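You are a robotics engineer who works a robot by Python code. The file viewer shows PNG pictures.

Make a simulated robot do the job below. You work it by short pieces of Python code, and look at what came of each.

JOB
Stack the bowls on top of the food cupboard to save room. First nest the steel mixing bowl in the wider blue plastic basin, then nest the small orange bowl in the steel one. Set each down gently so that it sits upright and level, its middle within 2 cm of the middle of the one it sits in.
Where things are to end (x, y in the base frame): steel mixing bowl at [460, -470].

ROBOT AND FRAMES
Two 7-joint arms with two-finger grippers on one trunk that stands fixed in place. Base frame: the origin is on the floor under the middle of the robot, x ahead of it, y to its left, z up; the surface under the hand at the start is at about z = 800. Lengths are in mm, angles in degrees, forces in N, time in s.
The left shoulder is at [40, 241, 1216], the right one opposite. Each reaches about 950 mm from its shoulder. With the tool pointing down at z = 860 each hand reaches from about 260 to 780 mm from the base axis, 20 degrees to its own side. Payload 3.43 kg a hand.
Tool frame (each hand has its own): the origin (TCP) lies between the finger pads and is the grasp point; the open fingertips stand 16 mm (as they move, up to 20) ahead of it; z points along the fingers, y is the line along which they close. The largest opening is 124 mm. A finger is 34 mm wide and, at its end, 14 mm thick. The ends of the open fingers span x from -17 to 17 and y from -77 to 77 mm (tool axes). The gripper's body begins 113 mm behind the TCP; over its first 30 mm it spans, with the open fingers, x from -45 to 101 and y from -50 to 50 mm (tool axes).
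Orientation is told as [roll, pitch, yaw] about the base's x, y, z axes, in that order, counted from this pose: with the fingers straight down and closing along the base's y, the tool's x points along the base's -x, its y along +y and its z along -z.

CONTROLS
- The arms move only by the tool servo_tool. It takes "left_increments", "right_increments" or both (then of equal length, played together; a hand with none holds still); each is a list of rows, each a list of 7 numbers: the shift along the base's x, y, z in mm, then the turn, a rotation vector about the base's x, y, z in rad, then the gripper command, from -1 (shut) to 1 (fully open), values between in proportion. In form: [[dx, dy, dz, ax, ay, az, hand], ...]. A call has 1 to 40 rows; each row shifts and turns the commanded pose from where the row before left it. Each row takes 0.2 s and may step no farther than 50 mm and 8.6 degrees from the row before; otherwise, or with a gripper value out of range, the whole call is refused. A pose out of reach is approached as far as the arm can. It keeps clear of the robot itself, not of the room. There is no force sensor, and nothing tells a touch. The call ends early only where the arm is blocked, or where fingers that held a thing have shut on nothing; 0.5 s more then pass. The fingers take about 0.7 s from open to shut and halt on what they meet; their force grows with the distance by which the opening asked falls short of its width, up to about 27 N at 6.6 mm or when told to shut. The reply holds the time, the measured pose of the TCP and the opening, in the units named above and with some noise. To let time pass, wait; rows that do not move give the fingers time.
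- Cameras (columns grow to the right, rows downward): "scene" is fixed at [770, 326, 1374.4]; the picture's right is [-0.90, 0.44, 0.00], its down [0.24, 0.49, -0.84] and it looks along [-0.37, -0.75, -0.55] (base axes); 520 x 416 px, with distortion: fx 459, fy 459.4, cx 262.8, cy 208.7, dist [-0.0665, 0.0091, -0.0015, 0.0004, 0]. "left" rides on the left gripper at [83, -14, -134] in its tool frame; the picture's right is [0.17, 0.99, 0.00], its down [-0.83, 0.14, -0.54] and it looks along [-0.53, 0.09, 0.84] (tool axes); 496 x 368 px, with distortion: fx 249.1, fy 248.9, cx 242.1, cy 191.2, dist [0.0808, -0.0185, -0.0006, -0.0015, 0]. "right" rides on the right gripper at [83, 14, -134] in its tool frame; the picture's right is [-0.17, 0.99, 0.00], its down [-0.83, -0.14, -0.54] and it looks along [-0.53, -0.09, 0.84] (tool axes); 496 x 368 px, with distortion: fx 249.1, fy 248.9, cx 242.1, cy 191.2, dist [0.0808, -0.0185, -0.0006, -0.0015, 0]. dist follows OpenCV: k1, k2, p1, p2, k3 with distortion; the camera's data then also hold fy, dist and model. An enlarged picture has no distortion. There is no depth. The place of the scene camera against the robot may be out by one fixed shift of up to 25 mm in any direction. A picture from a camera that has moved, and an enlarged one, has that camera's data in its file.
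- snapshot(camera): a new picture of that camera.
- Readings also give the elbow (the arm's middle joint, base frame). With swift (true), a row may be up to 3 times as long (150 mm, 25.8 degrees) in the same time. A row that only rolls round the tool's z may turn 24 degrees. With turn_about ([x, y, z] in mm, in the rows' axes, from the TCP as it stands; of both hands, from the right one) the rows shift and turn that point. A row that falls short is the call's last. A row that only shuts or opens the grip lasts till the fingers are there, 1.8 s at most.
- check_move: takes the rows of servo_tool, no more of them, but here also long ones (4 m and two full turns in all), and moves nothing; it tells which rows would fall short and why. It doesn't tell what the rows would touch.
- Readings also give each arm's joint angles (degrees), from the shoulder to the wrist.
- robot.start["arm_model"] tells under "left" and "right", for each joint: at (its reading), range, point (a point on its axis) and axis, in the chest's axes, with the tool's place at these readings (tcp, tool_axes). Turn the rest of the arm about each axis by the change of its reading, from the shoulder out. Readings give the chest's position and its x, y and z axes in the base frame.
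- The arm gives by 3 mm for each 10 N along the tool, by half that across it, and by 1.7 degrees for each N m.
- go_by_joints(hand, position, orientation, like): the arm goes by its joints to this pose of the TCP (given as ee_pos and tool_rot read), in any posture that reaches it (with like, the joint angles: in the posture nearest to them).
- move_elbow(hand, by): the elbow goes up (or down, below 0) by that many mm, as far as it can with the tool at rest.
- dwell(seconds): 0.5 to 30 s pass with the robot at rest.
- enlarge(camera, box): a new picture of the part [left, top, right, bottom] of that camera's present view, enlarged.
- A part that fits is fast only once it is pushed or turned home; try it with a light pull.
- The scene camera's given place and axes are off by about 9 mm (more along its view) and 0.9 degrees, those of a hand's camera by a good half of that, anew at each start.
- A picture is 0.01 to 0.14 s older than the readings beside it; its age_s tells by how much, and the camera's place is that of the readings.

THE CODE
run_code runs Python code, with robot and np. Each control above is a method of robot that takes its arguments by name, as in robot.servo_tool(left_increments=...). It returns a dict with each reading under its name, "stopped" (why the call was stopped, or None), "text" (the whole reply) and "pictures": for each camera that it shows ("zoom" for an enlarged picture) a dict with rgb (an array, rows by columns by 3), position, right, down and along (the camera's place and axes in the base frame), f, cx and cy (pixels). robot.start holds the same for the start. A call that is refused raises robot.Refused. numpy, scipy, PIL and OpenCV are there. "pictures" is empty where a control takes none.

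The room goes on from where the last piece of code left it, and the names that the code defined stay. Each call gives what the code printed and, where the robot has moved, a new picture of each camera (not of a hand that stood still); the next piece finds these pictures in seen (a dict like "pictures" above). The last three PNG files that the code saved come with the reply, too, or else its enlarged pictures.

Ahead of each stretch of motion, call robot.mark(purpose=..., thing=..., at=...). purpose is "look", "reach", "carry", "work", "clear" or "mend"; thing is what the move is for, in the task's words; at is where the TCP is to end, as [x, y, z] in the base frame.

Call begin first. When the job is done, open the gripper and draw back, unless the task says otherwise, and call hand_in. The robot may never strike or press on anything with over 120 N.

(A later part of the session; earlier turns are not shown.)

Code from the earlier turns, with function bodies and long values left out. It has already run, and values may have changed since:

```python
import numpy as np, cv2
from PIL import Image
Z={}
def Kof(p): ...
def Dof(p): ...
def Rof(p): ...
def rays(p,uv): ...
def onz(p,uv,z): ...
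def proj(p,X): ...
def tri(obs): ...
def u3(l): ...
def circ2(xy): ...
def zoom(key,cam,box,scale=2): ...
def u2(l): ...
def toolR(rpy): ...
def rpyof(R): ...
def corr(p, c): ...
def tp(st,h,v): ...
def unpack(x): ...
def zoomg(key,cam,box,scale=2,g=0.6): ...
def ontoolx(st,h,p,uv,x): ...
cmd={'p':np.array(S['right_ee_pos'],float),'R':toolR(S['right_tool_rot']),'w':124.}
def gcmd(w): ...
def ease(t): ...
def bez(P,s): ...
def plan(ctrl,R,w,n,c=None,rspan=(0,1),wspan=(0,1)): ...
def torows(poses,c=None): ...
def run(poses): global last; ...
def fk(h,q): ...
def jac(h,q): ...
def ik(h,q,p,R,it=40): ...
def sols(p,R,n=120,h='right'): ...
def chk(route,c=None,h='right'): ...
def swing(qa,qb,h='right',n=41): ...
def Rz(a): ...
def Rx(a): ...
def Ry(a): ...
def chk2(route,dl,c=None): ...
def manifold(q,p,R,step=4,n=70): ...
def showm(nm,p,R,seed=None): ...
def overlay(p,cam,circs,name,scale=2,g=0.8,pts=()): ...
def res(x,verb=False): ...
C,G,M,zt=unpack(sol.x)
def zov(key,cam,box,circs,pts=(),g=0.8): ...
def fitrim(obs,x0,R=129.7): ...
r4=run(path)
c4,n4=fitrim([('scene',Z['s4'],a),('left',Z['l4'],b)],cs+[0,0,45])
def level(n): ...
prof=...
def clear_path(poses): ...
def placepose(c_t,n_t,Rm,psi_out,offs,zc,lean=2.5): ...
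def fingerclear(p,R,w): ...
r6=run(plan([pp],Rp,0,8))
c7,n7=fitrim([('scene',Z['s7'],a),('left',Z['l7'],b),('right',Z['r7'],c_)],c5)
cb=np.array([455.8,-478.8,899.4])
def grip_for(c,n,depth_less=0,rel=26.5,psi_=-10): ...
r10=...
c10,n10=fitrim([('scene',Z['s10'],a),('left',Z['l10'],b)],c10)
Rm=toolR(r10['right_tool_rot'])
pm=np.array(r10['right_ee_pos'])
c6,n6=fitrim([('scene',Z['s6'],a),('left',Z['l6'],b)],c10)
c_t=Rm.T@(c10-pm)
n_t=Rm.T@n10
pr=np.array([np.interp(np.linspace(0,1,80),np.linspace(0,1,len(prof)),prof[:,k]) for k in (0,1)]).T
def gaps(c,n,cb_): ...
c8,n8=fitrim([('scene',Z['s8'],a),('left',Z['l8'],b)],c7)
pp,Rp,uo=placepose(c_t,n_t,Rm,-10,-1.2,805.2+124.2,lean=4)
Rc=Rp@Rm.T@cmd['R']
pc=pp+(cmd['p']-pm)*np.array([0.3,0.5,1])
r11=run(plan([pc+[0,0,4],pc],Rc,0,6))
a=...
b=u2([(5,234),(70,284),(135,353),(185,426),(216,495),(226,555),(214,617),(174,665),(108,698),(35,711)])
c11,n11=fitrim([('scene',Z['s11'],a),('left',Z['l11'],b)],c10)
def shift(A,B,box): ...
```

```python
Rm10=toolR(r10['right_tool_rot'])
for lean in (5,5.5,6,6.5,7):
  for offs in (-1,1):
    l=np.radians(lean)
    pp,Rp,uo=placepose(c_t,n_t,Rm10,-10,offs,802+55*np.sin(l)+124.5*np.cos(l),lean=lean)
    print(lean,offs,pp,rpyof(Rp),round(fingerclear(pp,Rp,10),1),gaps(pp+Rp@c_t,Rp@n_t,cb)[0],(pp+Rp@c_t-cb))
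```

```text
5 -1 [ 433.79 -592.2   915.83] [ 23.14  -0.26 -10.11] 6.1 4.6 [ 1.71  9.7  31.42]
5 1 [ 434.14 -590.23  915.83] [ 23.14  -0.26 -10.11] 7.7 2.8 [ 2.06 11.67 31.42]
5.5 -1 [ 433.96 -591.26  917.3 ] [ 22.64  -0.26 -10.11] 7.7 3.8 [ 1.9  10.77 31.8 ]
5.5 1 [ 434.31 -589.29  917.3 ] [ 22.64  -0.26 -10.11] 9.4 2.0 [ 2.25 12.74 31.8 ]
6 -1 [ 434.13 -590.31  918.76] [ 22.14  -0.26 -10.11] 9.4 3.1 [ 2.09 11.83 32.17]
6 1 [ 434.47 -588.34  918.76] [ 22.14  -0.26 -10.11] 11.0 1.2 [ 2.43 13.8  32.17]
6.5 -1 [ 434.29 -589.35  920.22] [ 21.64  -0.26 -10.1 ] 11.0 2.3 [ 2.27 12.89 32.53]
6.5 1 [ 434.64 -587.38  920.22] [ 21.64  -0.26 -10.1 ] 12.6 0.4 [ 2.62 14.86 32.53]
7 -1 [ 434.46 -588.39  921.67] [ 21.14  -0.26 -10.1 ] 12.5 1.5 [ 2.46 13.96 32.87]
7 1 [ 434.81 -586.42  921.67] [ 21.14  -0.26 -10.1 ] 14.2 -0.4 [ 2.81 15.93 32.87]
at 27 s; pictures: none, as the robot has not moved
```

```python
lean=5.8;l=np.radians(lean)
pp,Rp,uo=placepose(c_t,n_t,Rm10,-10,-2.3,801.8+55*np.sin(l)+124.5*np.cos(l),lean=lean)
print(pp,rpyof(Rp),fingerclear(pp,Rp,10),gaps(pp+Rp@c_t,Rp@n_t,cb))
Rc=Rp@Rm10.T@toolR([25.58,0,-10]);pc=pp+[0,0,-0.4]
r12=run(plan([pc],Rc,0,5))
zov('r12','right',[100,0,496,294],[[*cb,146.9]])
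zov('s12','scene',[160,115,325,247],[[*cb,146.9]])
zov('l12','left',[0,105,215,265],[[*cb,146.9],G['or']])
print('basin near rim',shift(Z['s10'],Z['s12'],(230,300,270,345)),'base',shift(Z['s10'],Z['s12'],(240,388,280,412)))
```

```text
[ 433.83 -591.97  917.98] [ 22.34  -0.26 -10.11] 7.537205744376799 (np.float64(4.5), array([ 476., -359.,  877.]), np.float64(801.8))
t: 28.4
left_ee_pos: [416.3, -10.3, 1125.9]
left_tool_rot: [-0.1, 0.0, -22.2]
left_grip_width: 124.2
left_joint angles: [115.4, 17.4, -93.2, 104.5, -99.6, 107.2, -150.3]
left_elbow: [363.5, 319.2, 1366.4]
right_ee_pos: [433.8, -592.5, 916.4]
right_tool_rot: [23.5, -0.1, -10.3]
right_grip_width: 10.0
right_joint angles: [87.8, 14.1, 99.9, 76.0, 46.8, 130.3, 53.0]
right_elbow: [385.1, -359.9, 1195.8]
right joints allow a turn about the tool's z of: [140.0, -270.0]
chest position: [0.6, 0.3, 1215.4]
chest axes: [[1.0, 0.0, 0.0], [0.0, 1.0, 0.0001], [0.0, -0.0001, 1.0]]
cmd [ 433.83 -591.97  917.58] [ 22.72  -0.08 -10.42] stopped None
basin near rim -0.8999999999999995 base -0.7000000000000002
at 28 s; pictures: scene, r12.png, s12.png, l12.png
```

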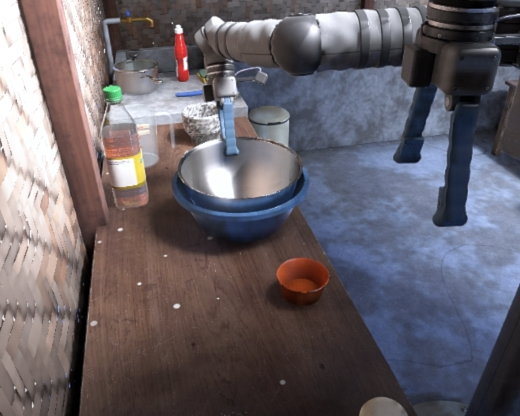

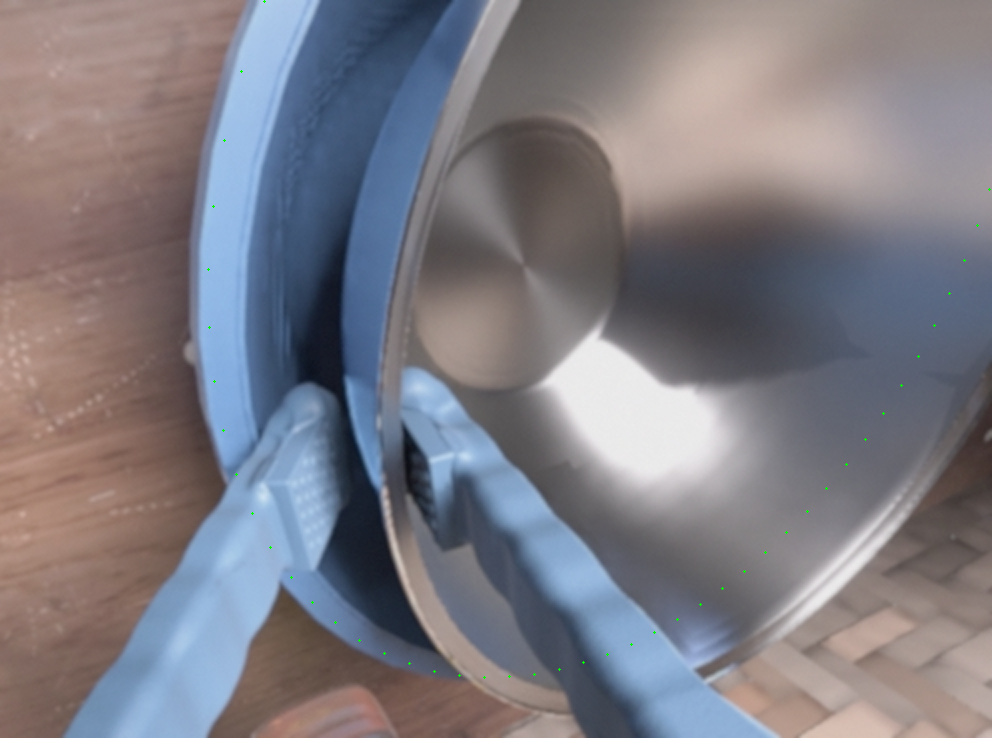

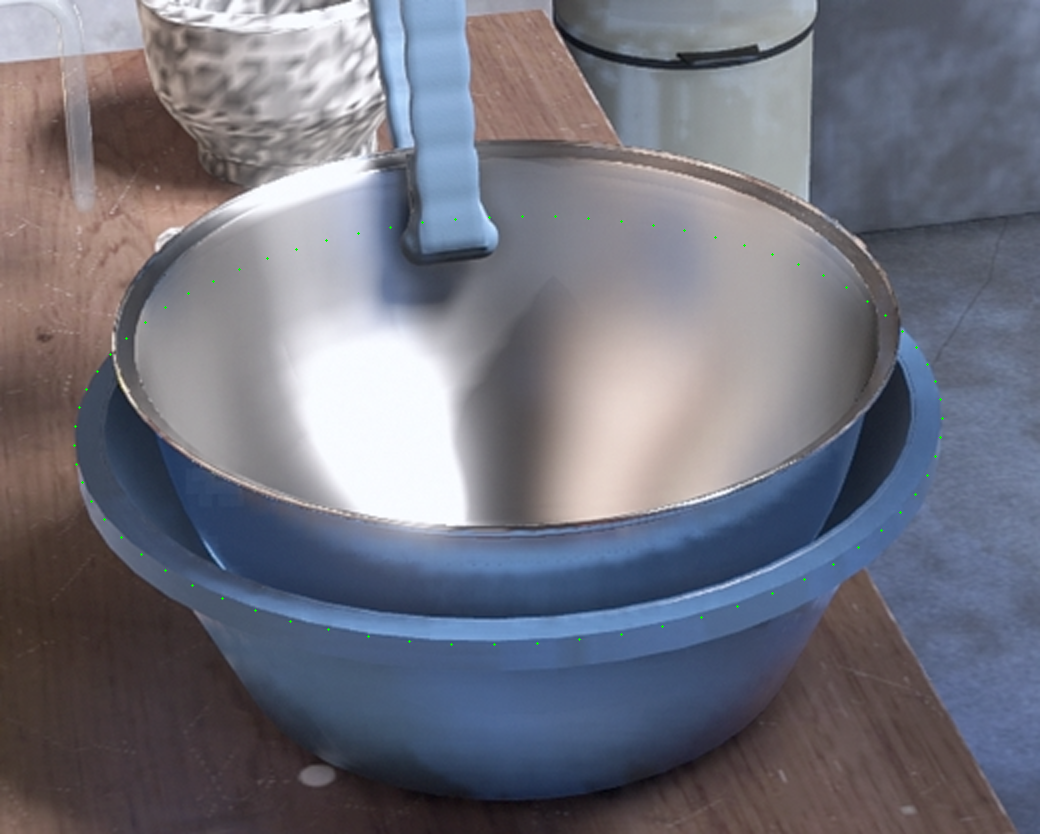

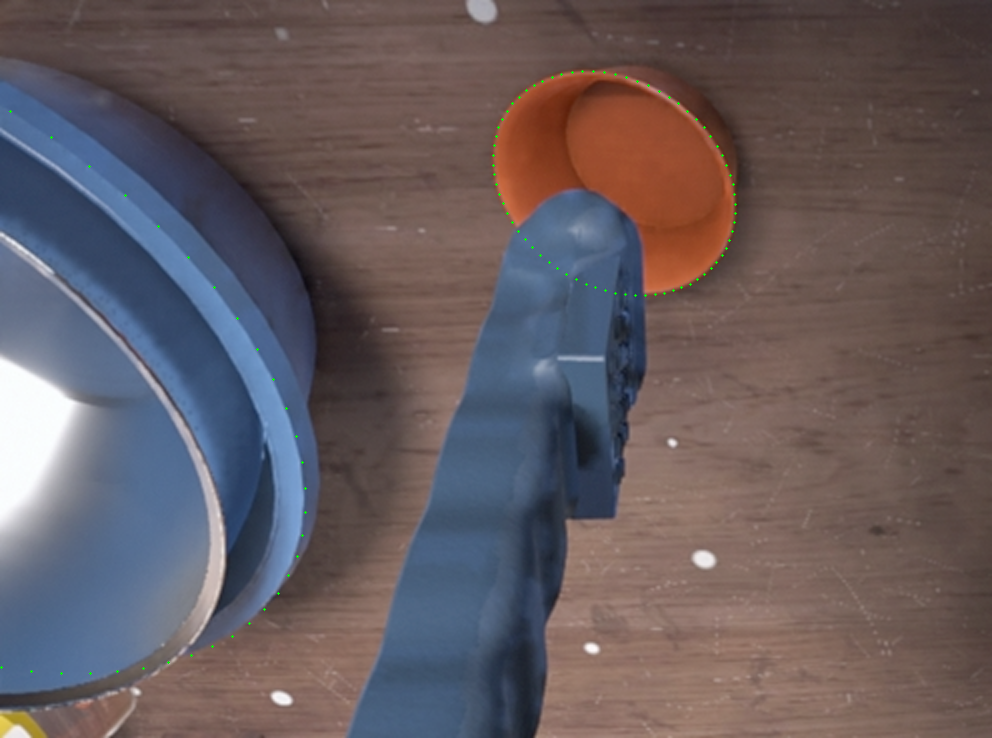

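```python
R=cmd['R'].copy();p0=cmd['p'].copy()
def tipz(w): return 13.5-((w/2+7)-38)**2/(2*117)
def tipv(w): return np.array([0,-(w/2+7),tipz(w)])
tip0=p0+R@tipv(11)
dret=np.array([0,0,1.])*np.cos(np.radians(35))-uo*np.sin(np.radians(35))
ws=[13.5,17,20.5,24,27.5,31,35,39,43,47,52,57,62,62]
ret=[0,0,0.5,1.5,3,4.5,6,8,10,12.5,15,18,20.5,22]
poses=[(p0,R,13.5)]
for i in range(1,len(ws)):
    poses.append((tip0+dret*ret[i]-R@tipv(ws[i-1]),R,ws[i]))
print(np.array([p for p,_,_ in poses])-p0)
robot.mark(purpose='clear',thing='steel mixing bowl',at=[float(v) for v in poses[-1][0]])
r13=run(poses)
zov('r13','right',[100,0,496,294],[[*cb,146.9]])
zov('s13','scene',[160,115,325,247],[[*cb,146.9]])
zov('l13','left',[0,105,215,265],[[*cb,146.9],G['or']])
```

```text
[[ 0.    0.    0.  ]
 [ 0.19  1.03  0.73]
 [ 0.41  2.21  2.14]
 [ 0.57  3.11  3.93]
 [ 0.69  3.73  6.11]
 [ 0.82  4.37  8.26]
 [ 0.94  5.02 10.39]
 [ 1.06  5.61 13.03]
 [ 1.17  6.21 15.64]
 [ 1.25  6.55 18.63]
 [ 1.32  6.89 21.58]
 [ 1.43  7.42 25.13]
 [ 1.59  8.24 28.21]
 [ 1.85  9.65 30.43]]
t: 31.6
left_ee_pos: [416.3, -10.3, 1125.9]
left_tool_rot: [-0.1, 0.0, -22.2]
left_grip_width: 124.2
left_joint angles: [115.4, 17.4, -93.2, 104.5, -99.6, 107.2, -150.3]
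left_elbow: [363.5, 319.2, 1366.4]
right_ee_pos: [437.1, -581.0, 947.5]
right_tool_rot: [22.7, -0.1, -10.3]
right_grip_width: 62.0
right_joint angles: [91.4, 11.6, 98.5, 79.6, 43.3, 131.1, 52.0]
right_elbow: [393.8, -344.0, 1216.5]
right joints allow a turn about the tool's z of: [140.0, -280.0]
chest position: [0.6, 0.4, 1215.4]
chest axes: [[1.0, 0.0, 0.0], [0.0, 1.0, 0.0], [0.0, 0.0, 1.0]]
cmd [ 435.68 -582.32  948.01] [ 22.72  -0.08 -10.42] stopped None
at 32 s; pictures: scene, right, r13.png, s13.png, l13.png
```

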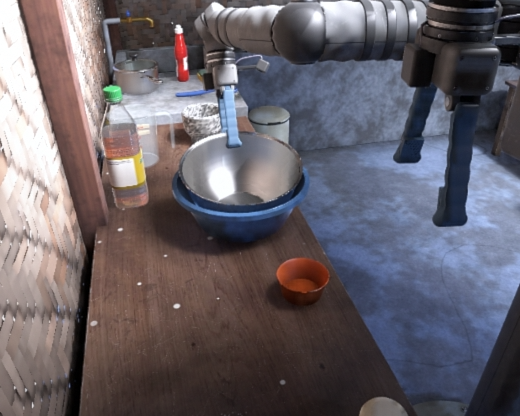

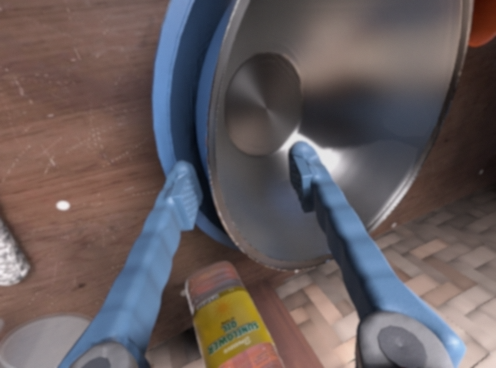

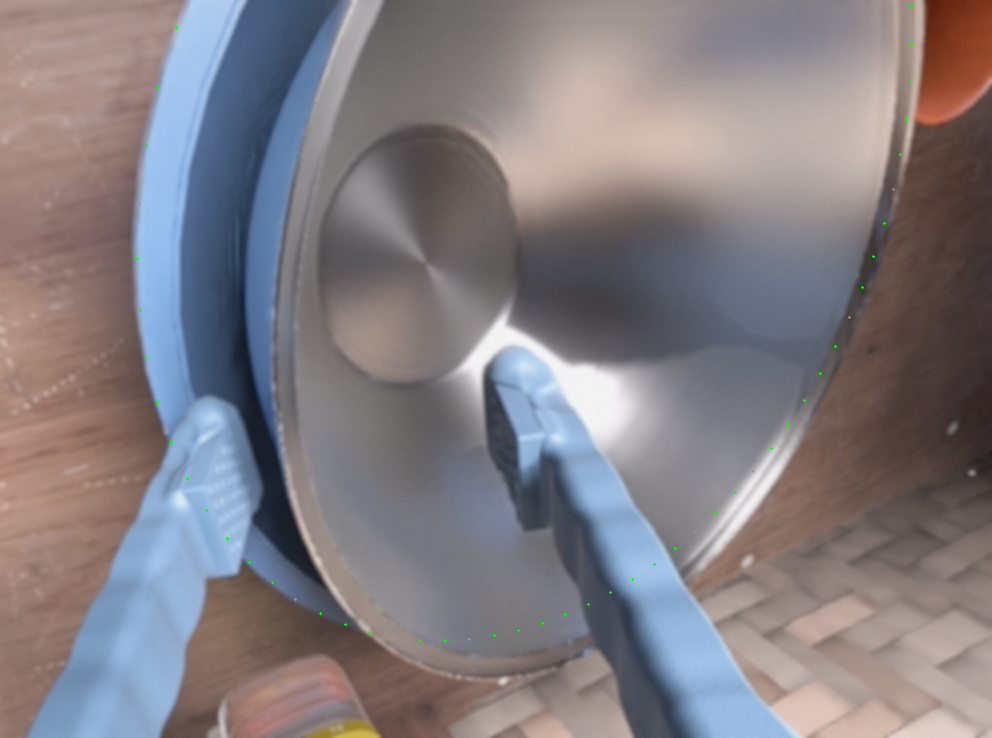

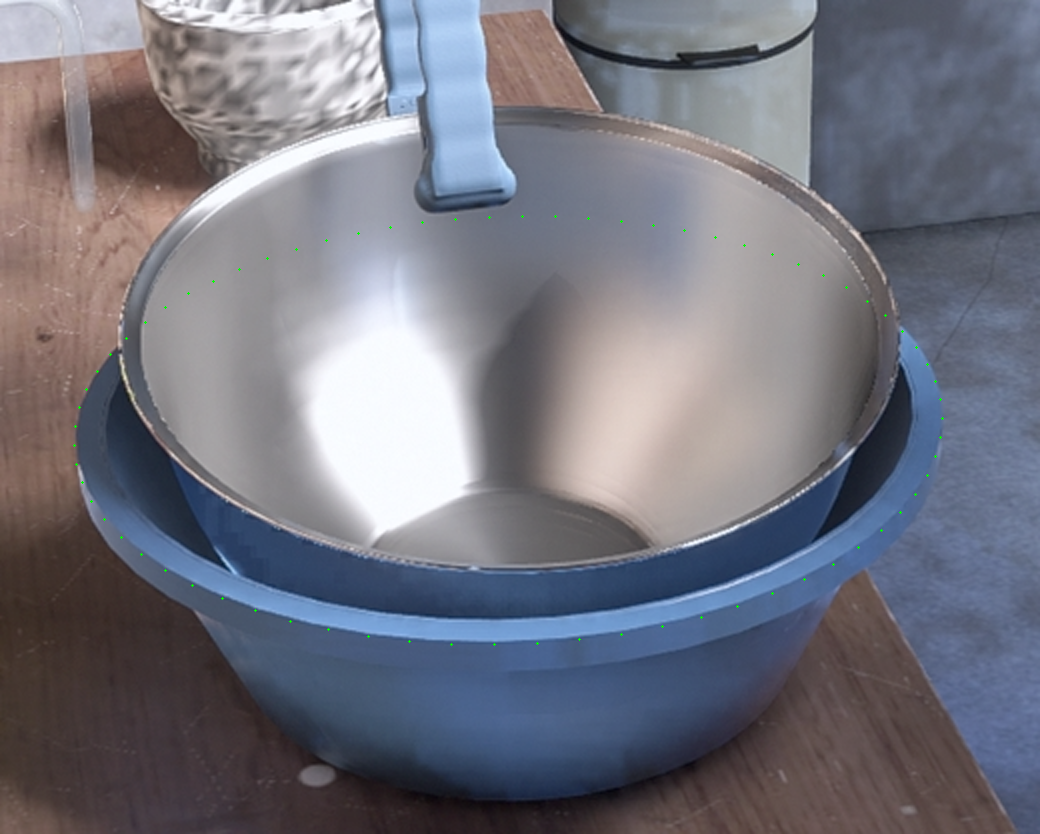

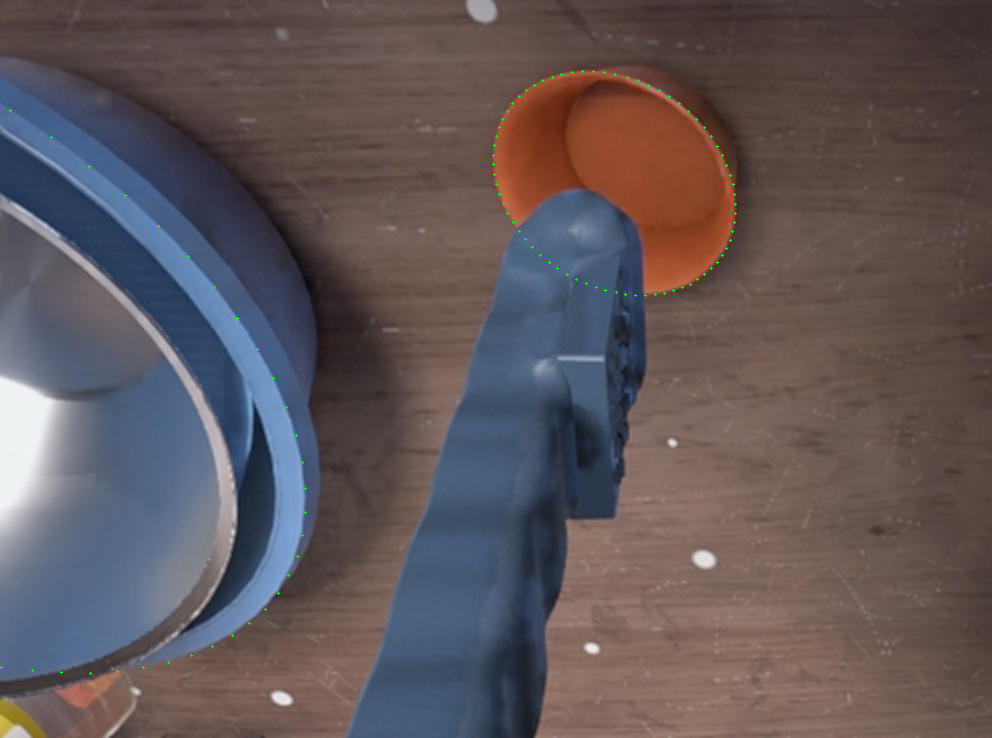

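```python
a=u2([(118,345),(133,278),(188,205),(272,151),(360,120),(510,106),(610,112),(710,137),(800,182),(862,240),(893,298),(900,345),(882,410),(834,476),(752,530),(650,561),(530,572),(410,566),(308,541),(218,497),(148,430)])
b=u2([(5,197),(80,249),(145,316),(195,385),(228,450),(238,505),(228,567),(190,624),(120,670),(35,694)])
c13,n13=fitrim([('scene',Z['s13'],a),('left',Z['l13'],b)],c10);print(c13-124.5*n13,gaps(c13,n13,cb))
def tiprel(st,c,n):
    w=st['right_grip_width']
    for s in (-1,1):
        P=tp(st,'right',[0,s*(w/2+7),tipz(w)]);X=P-c;h=X@n;print('  tip r',np.linalg.norm(X-h*n).round(1),'h',h.round(1),P,'r basin',np.linalg.norm(P[:2]-cb[:2]).round(1))
tiprel(r13,c13,n13);tiprel(r11,c11,n11);tiprel(r10,c10,n10);tiprel(r6,c6,n6);tiprel(r4,c4,n4)
zov('r13b','right',[145,125,265,214],[])
zoomg('r13c','right',[140,0,340,150],g=0.6)
a=Z['r_blue']['rgb'].astype(float)[0:260,100:370];g_=a.mean(2);g_=(g_-np.percentile(g_,1))/(np.percentile(g_,99)-np.percentile(g_,1))
hp=g_-cv2.GaussianBlur(g_,(0,0),14)
Image.fromarray(np.clip(128+cv2.GaussianBlur(hp,(0,0),1.2)*2500,0,255).astype(np.uint8)).resize((810,780),Image.BICUBIC).save('floor.png')
```

```text
centre [ 454.82 -475.95  933.85] lean deg (x,y) [2.01 9.27] rms 0.74
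[ 450.46 -495.99  811.05] (np.float64(12.4), array([ 384., -390.,  879.]), np.float64(802.0))
  tip r 132.3 h -35.7 [ 431.81 -610.37  920.38] r basin 133.7
  tip r 68.0 h 4.7 [ 444.3  -541.38  949.71] r basin 63.6
  tip r 130.7 h -41.8 [ 433.59 -599.19  900.5 ] r basin 122.4
  tip r 109.4 h -30.8 [ 437.39 -577.79  910.68] r basin 100.7
  tip r 129.2 h -40.9 [ 435.48 -599.16  907.69] r basin 122.1
  tip r 108.0 h -29.6 [ 439.11 -577.75  917.91] r basin 100.3
  tip r 128.6 h -41.9 [ 442.75 -587.87  893.9 ] r basin 109.9
  tip r 106.9 h -31.3 [ 446.68 -566.38  904.31] r basin 88.1
  tip r 126.5 h -38.7 [ 684.77 -197.74  935.38] r basin 362.5
  tip r 105.0 h -27.7 [ 683.6  -175.78  945.5 ] r basin 379.1
at 32 s; pictures: r13b.png, r13c.png, floor.png
```

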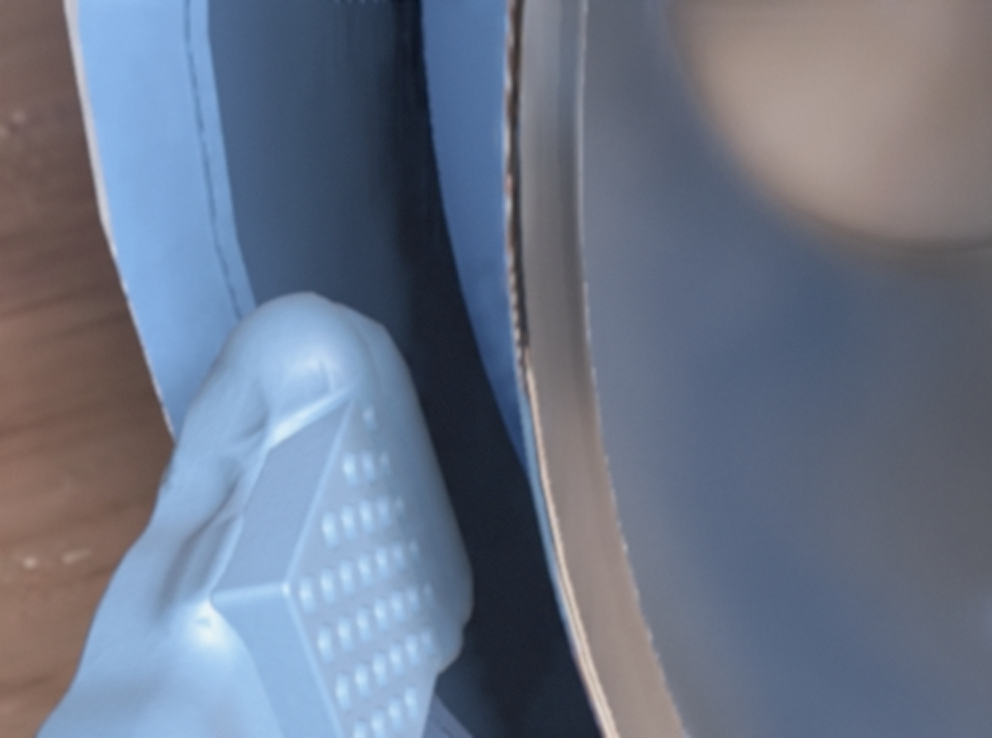

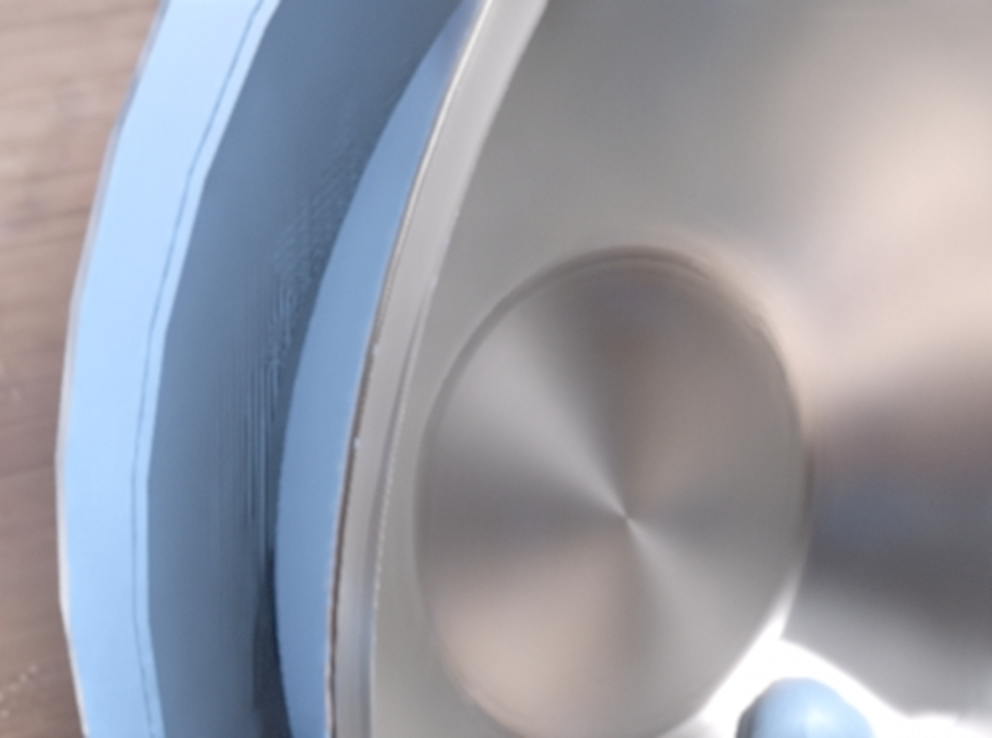

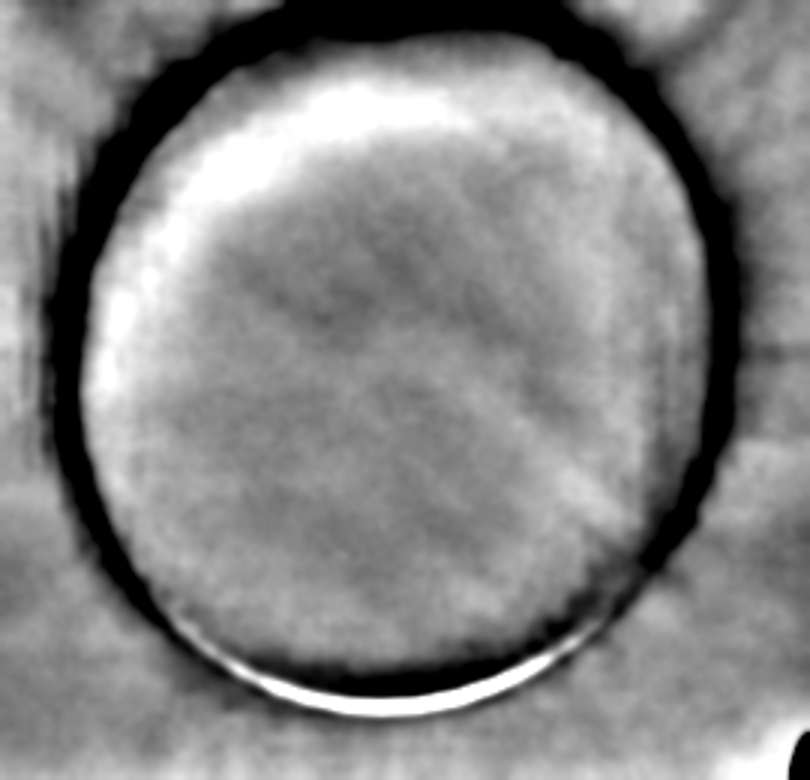

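```python
p0=cmd['p'].copy();R=cmd['R'].copy()
p1=p0-uo*15+[0,0,-4]
robot.mark(purpose='mend',thing='steel mixing bowl',at=[float(v) for v in p1])
r14=run(plan([p1],R,62,7))
def look(k):
    zov('r'+k,'right',[100,0,496,294],[[*cb,146.9]])
    zov('s'+k,'scene',[160,115,325,247],[[*cb,146.9]])
    zov('l'+k,'left',[0,105,215,265],[[*cb,146.9],G['or']])
look('14')
```

```text
t: 33.4
left_ee_pos: [416.3, -10.4, 1125.9]
left_tool_rot: [-0.1, 0.0, -22.2]
left_grip_width: 124.2
left_joint angles: [115.4, 17.4, -93.2, 104.5, -99.6, 107.1, -150.3]
left_elbow: [363.5, 319.2, 1366.4]
right_ee_pos: [434.5, -597.5, 943.4]
right_tool_rot: [22.7, -0.1, -10.4]
right_grip_width: 62.0
right_joint angles: [90.9, 14.0, 98.5, 76.9, 43.3, 131.2, 52.1]
right_elbow: [387.6, -358.2, 1215.6]
right joints allow a turn about the tool's z of: [140.0, -280.0]
chest position: [0.6, 0.3, 1215.4]
chest axes: [[1.0, 0.0, 0.0], [0.0, 1.0, 0.0001], [0.0, -0.0001, 1.0]]
cmd [ 433.08 -597.09  944.01] [ 22.72  -0.08 -10.42] stopped None
at 33 s; pictures: scene, right, r14.png, s14.png, l14.png
```

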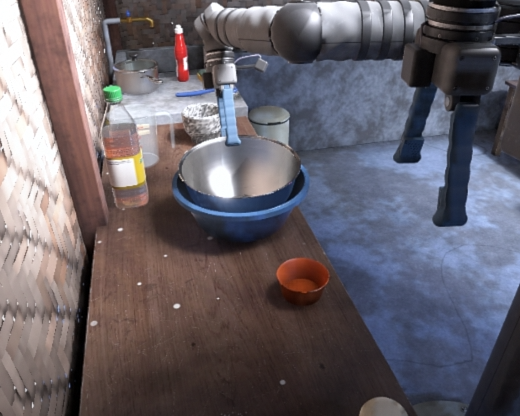

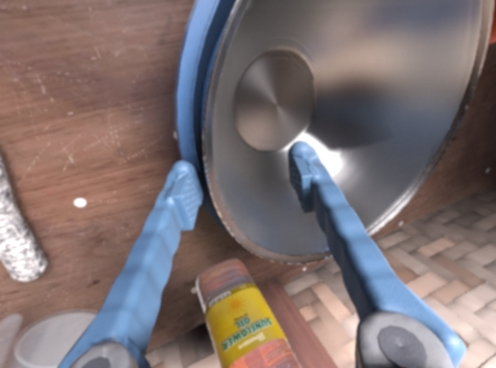

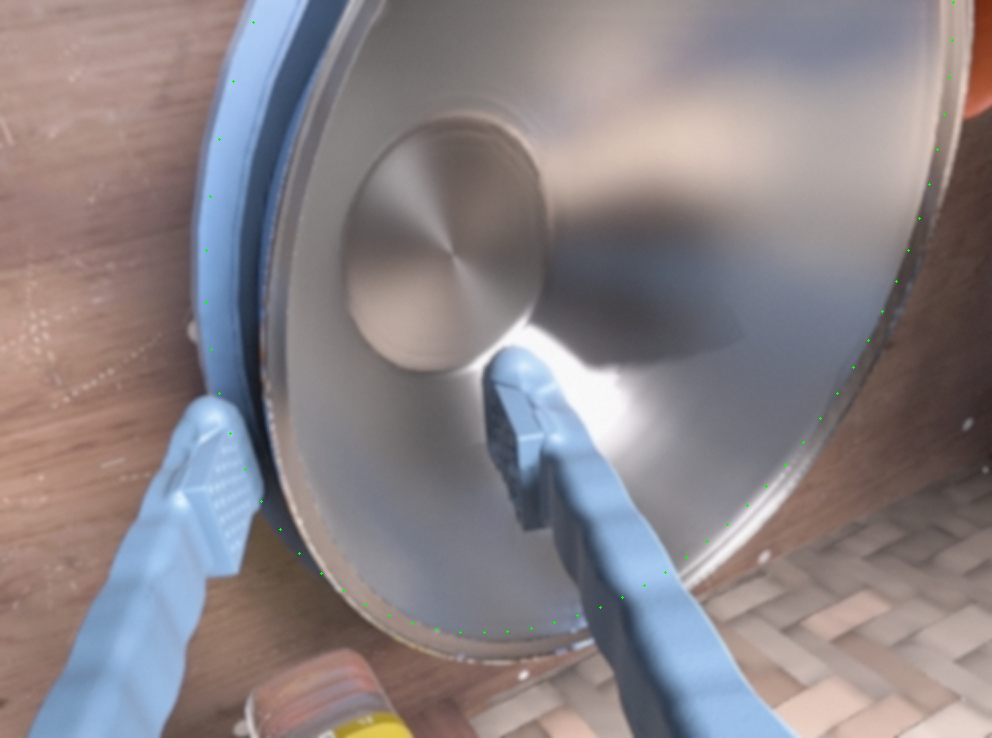

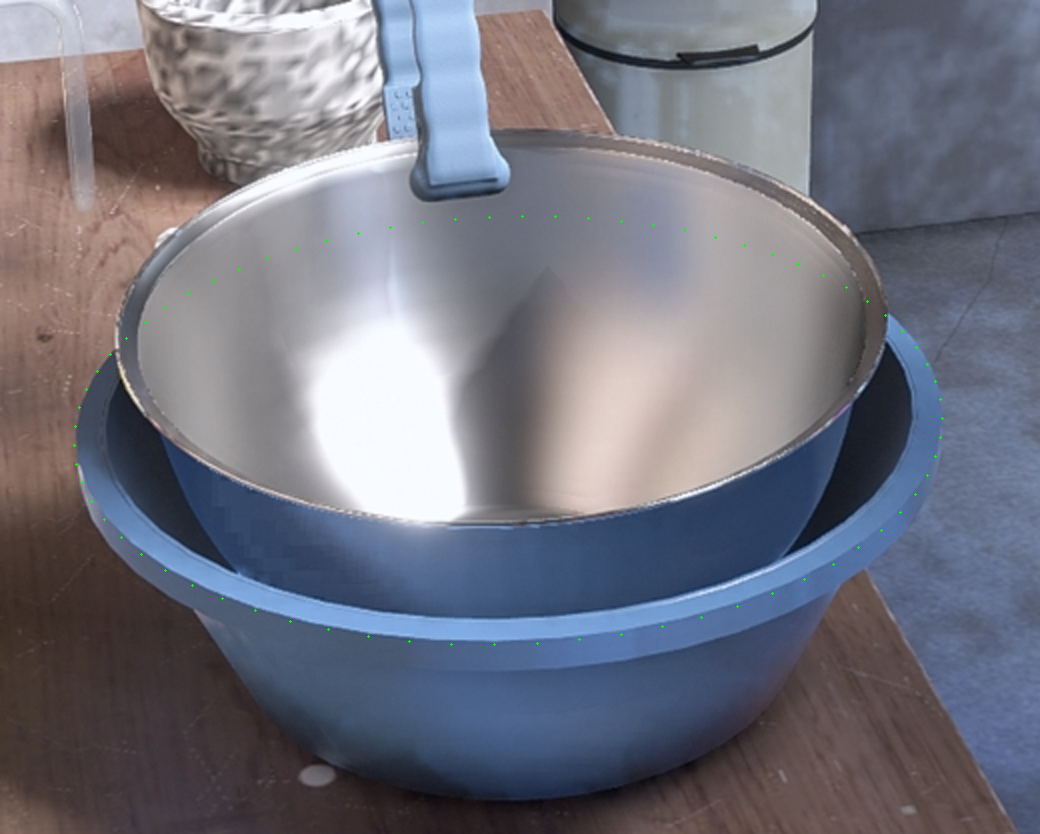

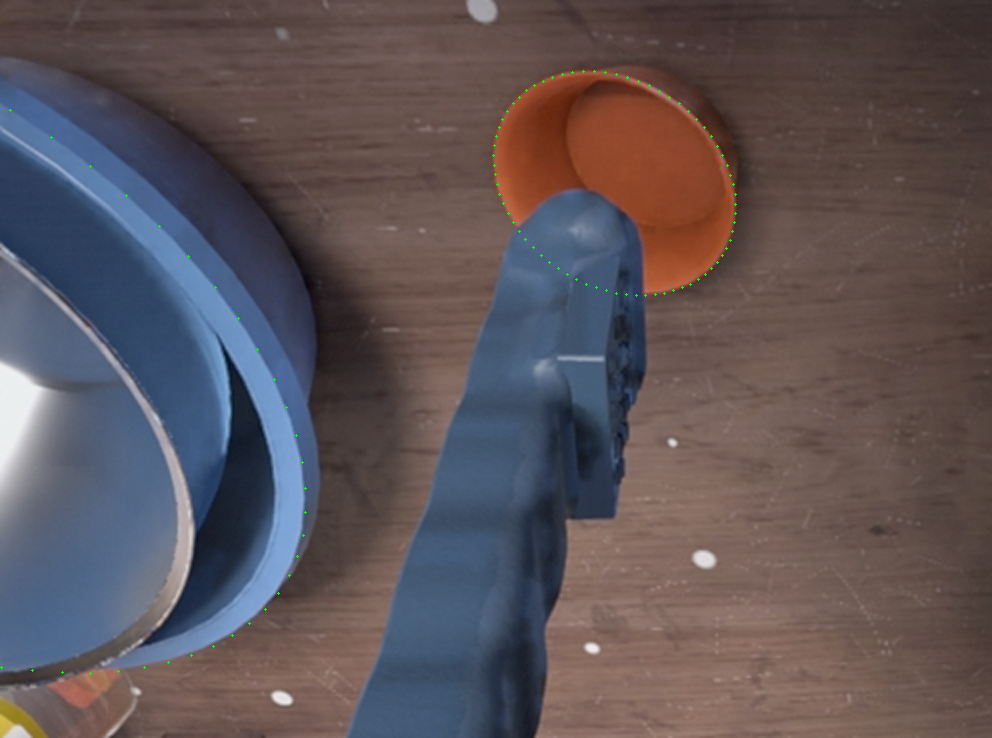

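```python
a=u2([(115,338),(130,282),(183,221),(268,173),(360,146),(500,129),(600,133),(700,152),(790,187),(853,234),(884,285),(889,322),(870,380),(820,434),(735,485),(625,517),(505,528),(390,523),(282,498),(195,459),(136,402)])
b=u2([(5,249),(65,301),(120,364),(163,430),(189,490),(195,540),(182,595),(148,640),(90,672),(25,686)])
c_=u2([(348,5),(305,90),(275,190),(262,290),(261,380),(275,480),(305,550),(350,608),(420,650),(500,665),(580,655),(700,588),(790,495),(870,375),(930,235),(965,110),(974,10)])
c14,n14=fitrim([('scene',Z['s14'],a),('left',Z['l14'],b)],c10);print(c14-124.5*n14,gaps(c14,n14,cb))
c14b,n14b=fitrim([('scene',Z['s14'],a),('left',Z['l14'],b),('right',Z['r14'],c_)],c10)
fitrim([('right',Z['r14'],c_)],c10)
tiprel(r14,c14b,n14b)
for k,uv in (('r14',(454,257)),('r13',(427,264)),('r8',(516,259)),('r7',(385,260)),('r11',(518,264))):
    print(k,onz(corr(Z[k],C['right']),u2([uv]),814 if k!='r14' else 809))
zov('r14b','right',[145,125,265,214],[[*cb,146.9],[*cb,137.3]])
```

```text
centre [ 452.83 -488.22  931.1 ] lean deg (x,y) [1.42 3.3 ] rms 0.68
[ 449.73 -495.39  806.85] (np.float64(3.0), array([ 417., -595.,  874.]), np.float64(803.4))
centre [ 452.37 -490.45  930.  ] lean deg (x,y) [1.22 3.5 ] rms 0.97
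centre [ 450.94 -491.91  931.89] lean deg (x,y) [1.3  3.91] rms 0.96
  tip r 137.2 h -22.5 [ 429.16 -626.86  916.28] r basin 150.4
  tip r 69.1 h 11.2 [ 441.77 -557.89  945.61] r basin 80.3
r14 [[ 450.72 -497.95  809.  ]]
r13 [[ 451.78 -496.17  814.  ]]
r8 [[ 450.38 -508.69  814.  ]]
r7 [[ 450.82 -507.66  814.  ]]
r11 [[ 459.18 -476.09  814.  ]]
at 33 s; pictures: r14b.png
```

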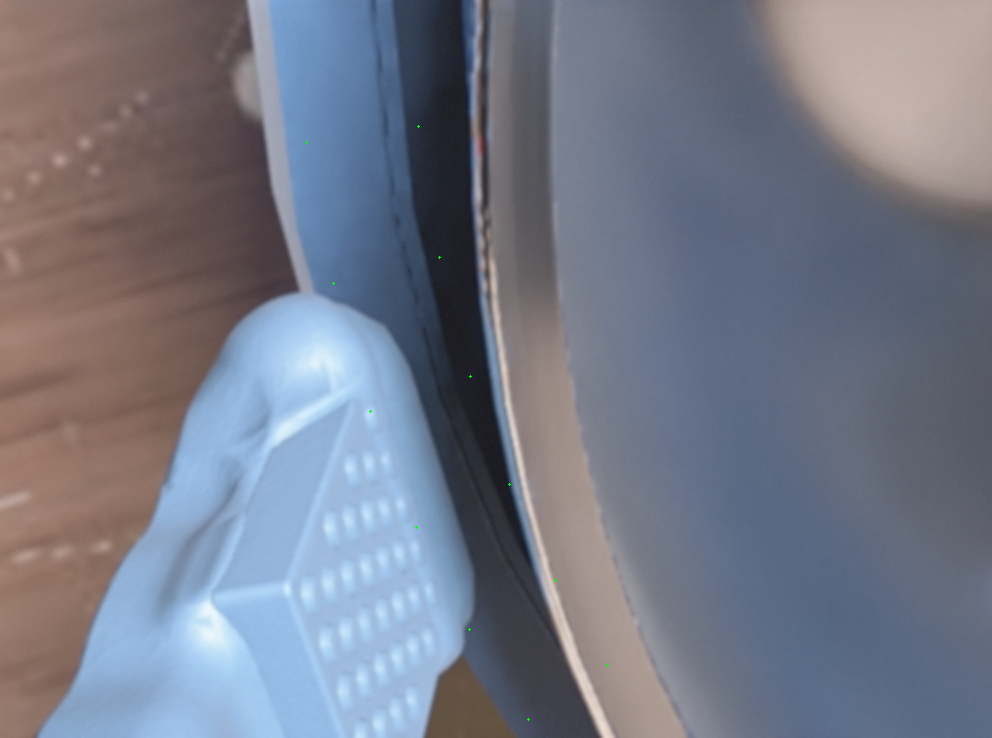

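```python
cb=np.array([455.6,-480.,899.4])
p0=cmd['p'].copy();R=cmd['R'].copy()
p1=p0+[3.7,14.4,-1]
robot.mark(purpose='mend',thing='steel mixing bowl',at=[float(v) for v in p1])
poses=plan([p0+[0.3,1,11],p0+[2.3,9,8],p1],R,62,9)
print(np.array([p for p,_,_ in poses])-p0)
r15=run(poses);look('15')
```

```text
[[ 0.02  0.09  0.78]
 [ 0.13  0.48  2.83]
 [ 0.46  1.74  5.54]
 [ 1.23  4.75  7.07]
 [ 2.11  8.19  5.9 ]
 [ 2.8  10.89  3.65]
 [ 3.29 12.82  1.37]
 [ 3.59 13.99 -0.34]
 [ 3.7  14.4  -1.  ]]
t: 35.4
left_ee_pos: [416.3, -10.4, 1125.9]
left_tool_rot: [-0.2, 0.0, -22.3]
left_grip_width: 124.2
left_joint angles: [115.4, 17.4, -93.2, 104.5, -99.6, 107.2, -150.3]
left_elbow: [363.5, 319.2, 1366.4]
right_ee_pos: [438.7, -583.4, 944.1]
right_tool_rot: [22.7, -0.1, -10.3]
right_grip_width: 62.0
right_joint angles: [90.8, 11.6, 98.3, 79.2, 43.9, 131.2, 52.1]
right_elbow: [393.9, -345.1, 1216.0]
right joints allow a turn about the tool's z of: [140.0, -280.0]
chest position: [0.6, 0.4, 1215.4]
chest axes: [[1.0, 0.0, 0.0], [0.0, 1.0, 0.0], [0.0, 0.0, 1.0]]
cmd [ 436.78 -582.69  943.01] [ 22.72  -0.08 -10.42] stopped None
at 35 s; pictures: scene, right, r15.png, s15.png, l15.png
```

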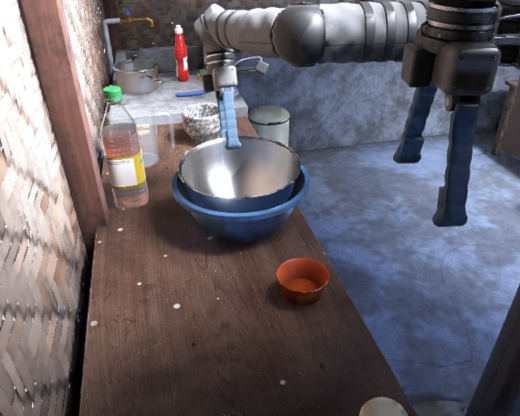

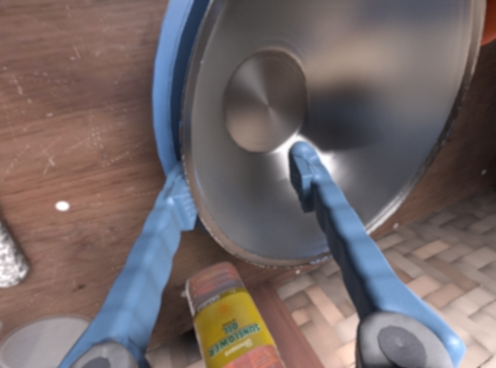

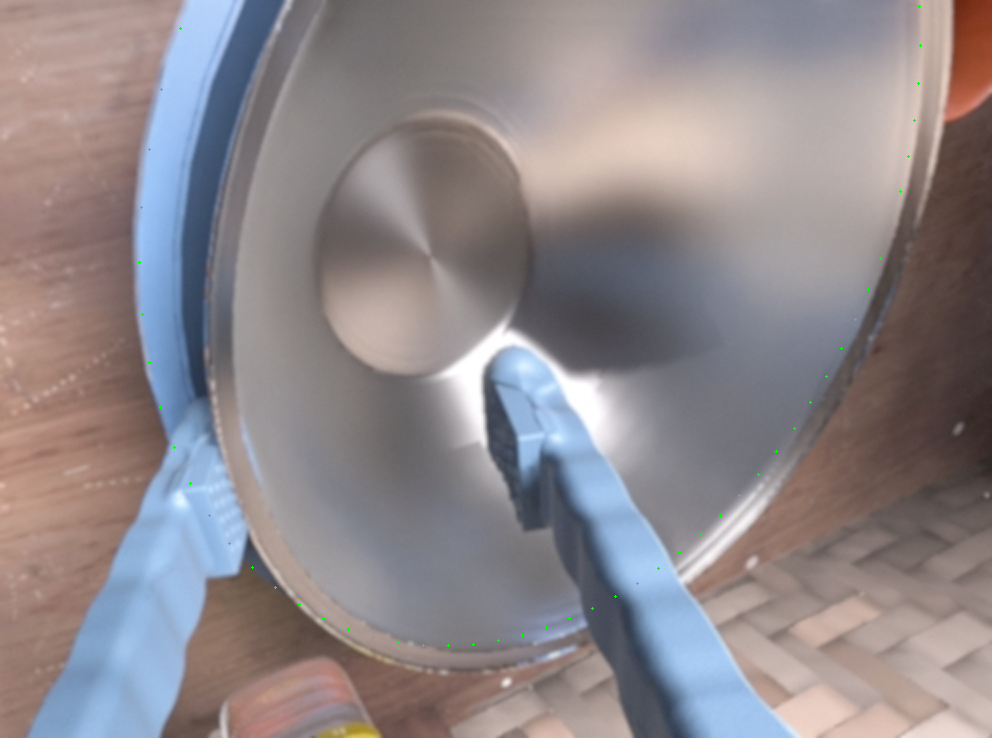

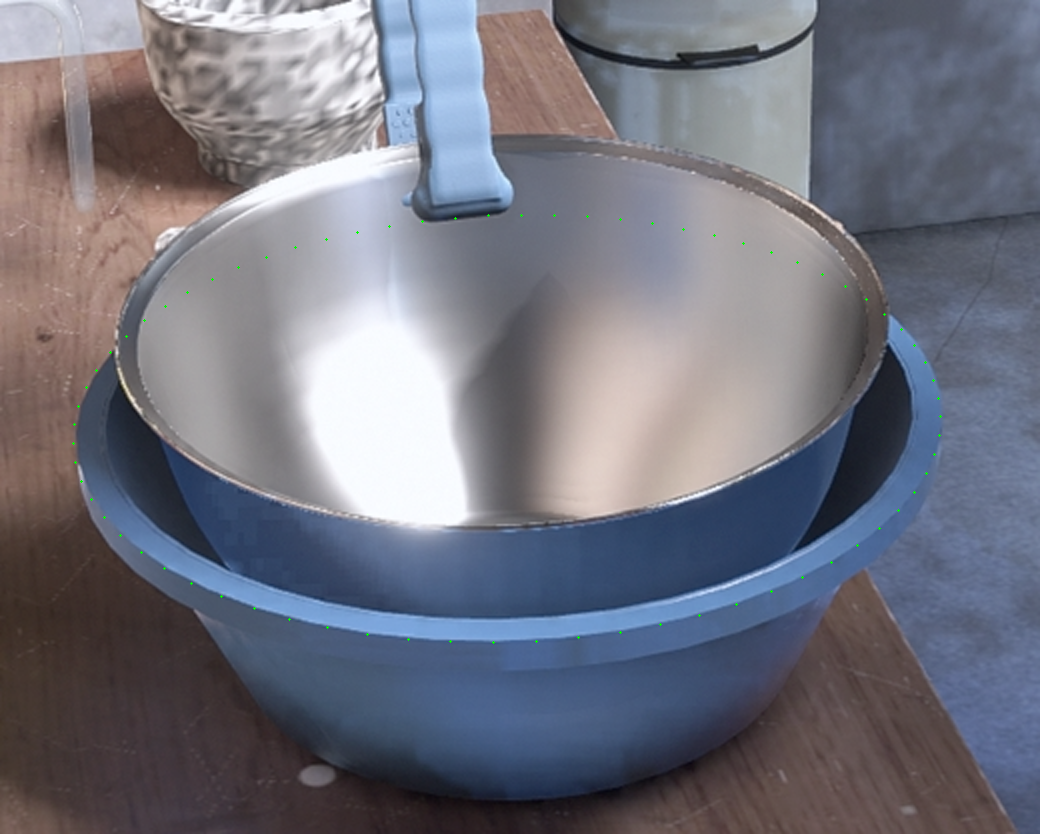

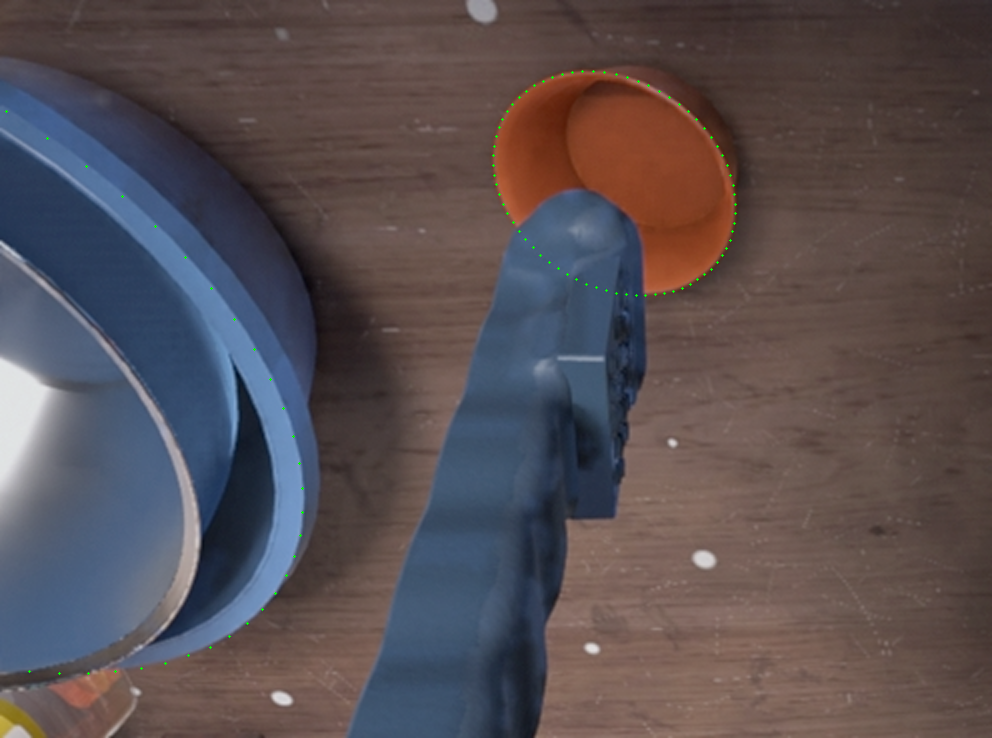

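```python
from scipy.ndimage import map_coordinates
def rimpts(c,n,R=129.7,N=120):
    th=np.linspace(0,2*np.pi,N,endpoint=False)
    return np.c_[R*np.cos(th),R*np.sin(th),np.zeros(N)]@level(n)+c
def drawrim(key,cam,items,name=None):
    p=Z[key];q=corr(p,C[cam]);a=cv2.resize((255*(p['rgb']/255.)**0.8).astype(np.uint8),None,fx=2,fy=2,interpolation=cv2.INTER_CUBIC)
    for c,n,R in items:
        for u in proj(q,rimpts(c,n,R)):
            if abs(u).max()<3000: cv2.circle(a,tuple(int(round(v)) for v in (u+0.5)*2-0.5),1,(255,0,0),-1)
    Image.fromarray(a).save((name or key+'o')+'.png')
a=u2([(115,343),(130,287),(183,226),(268,178),(360,151),(500,134),(600,138),(700,157),(790,191),(853,238),(885,290),(890,328),(871,385),(820,440),(735,490),(625,521),(505,532),(390,527),(282,502),(195,463),(136,407)])
b=u2([(5,242),(68,296),(124,360),(168,427),(194,488),(200,540),(187,596),(152,642),(92,675),(25,689)])
c_=u2([(288,5),(245,95),(215,200),(204,300),(205,380),(222,470),(255,548),(300,608),(375,655),(470,674),(575,660),(700,580),(780,497),(860,380),(915,245),(946,120),(953,10)])
c15,n15=fitrim([('scene',Z['s15'],a),('left',Z['l15'],b)],c10);print(c15-124.5*n15,gaps(c15,n15,cb))
c15b,n15b=fitrim([('scene',Z['s15'],a),('left',Z['l15'],b),('right',Z['r15'],c_)],c10)
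tiprel(r15,c15b,n15b)
print(onz(corr(Z['r15'],C['right']),u2([(431,258)]),809))
```

```text
centre [ 453.49 -486.04  930.54] lean deg (x,y) [1.24 3.14] rms 0.57
[ 450.8  -492.87  806.25] (np.float64(6.0), array([ 418., -592.,  873.]), np.float64(803.0))
centre [ 453.45 -486.08  930.79] lean deg (x,y) [0.92 3.11] rms 1.01
  tip r 127.3 h -21.0 [ 433.41 -612.77  916.98] r basin 134.6
  tip r 59.0 h 12.2 [ 445.9  -543.78  946.31] r basin 64.5
[[ 450.33 -493.9   809.  ]]
at 35 s; pictures: none, as the robot has not moved
```

```python
p0=cmd['p'].copy();R=cmd['R'].copy()
p1=p0+[3.2,9.8,-3.5]
robot.mark(purpose='mend',thing='steel mixing bowl',at=[float(v) for v in p1])
r16=run(plan([p1],R,62,6));look('16')
```

```text
t: 36.8
left_ee_pos: [416.3, -10.4, 1125.9]
left_tool_rot: [-0.2, 0.0, -22.3]
left_grip_width: 124.2
left_joint angles: [115.4, 17.4, -93.2, 104.5, -99.6, 107.2, -150.3]
left_elbow: [363.5, 319.2, 1366.4]
right_ee_pos: [440.6, -575.9, 939.7]
right_tool_rot: [22.7, -0.1, -10.4]
right_grip_width: 62.0
right_joint angles: [90.3, 10.3, 98.4, 80.5, 44.6, 131.0, 52.1]
right_elbow: [394.0, -335.9, 1213.7]
right joints allow a turn about the tool's z of: [140.0, -280.0]
chest position: [0.6, 0.3, 1215.4]
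chest axes: [[1.0, 0.0, 0.0], [0.0, 1.0, 0.0001], [0.0, -0.0001, 1.0]]
cmd [ 439.98 -572.89  939.51] [ 22.72  -0.08 -10.42] stopped None
at 37 s; pictures: scene, right, r16.png, s16.png, l16.png
```

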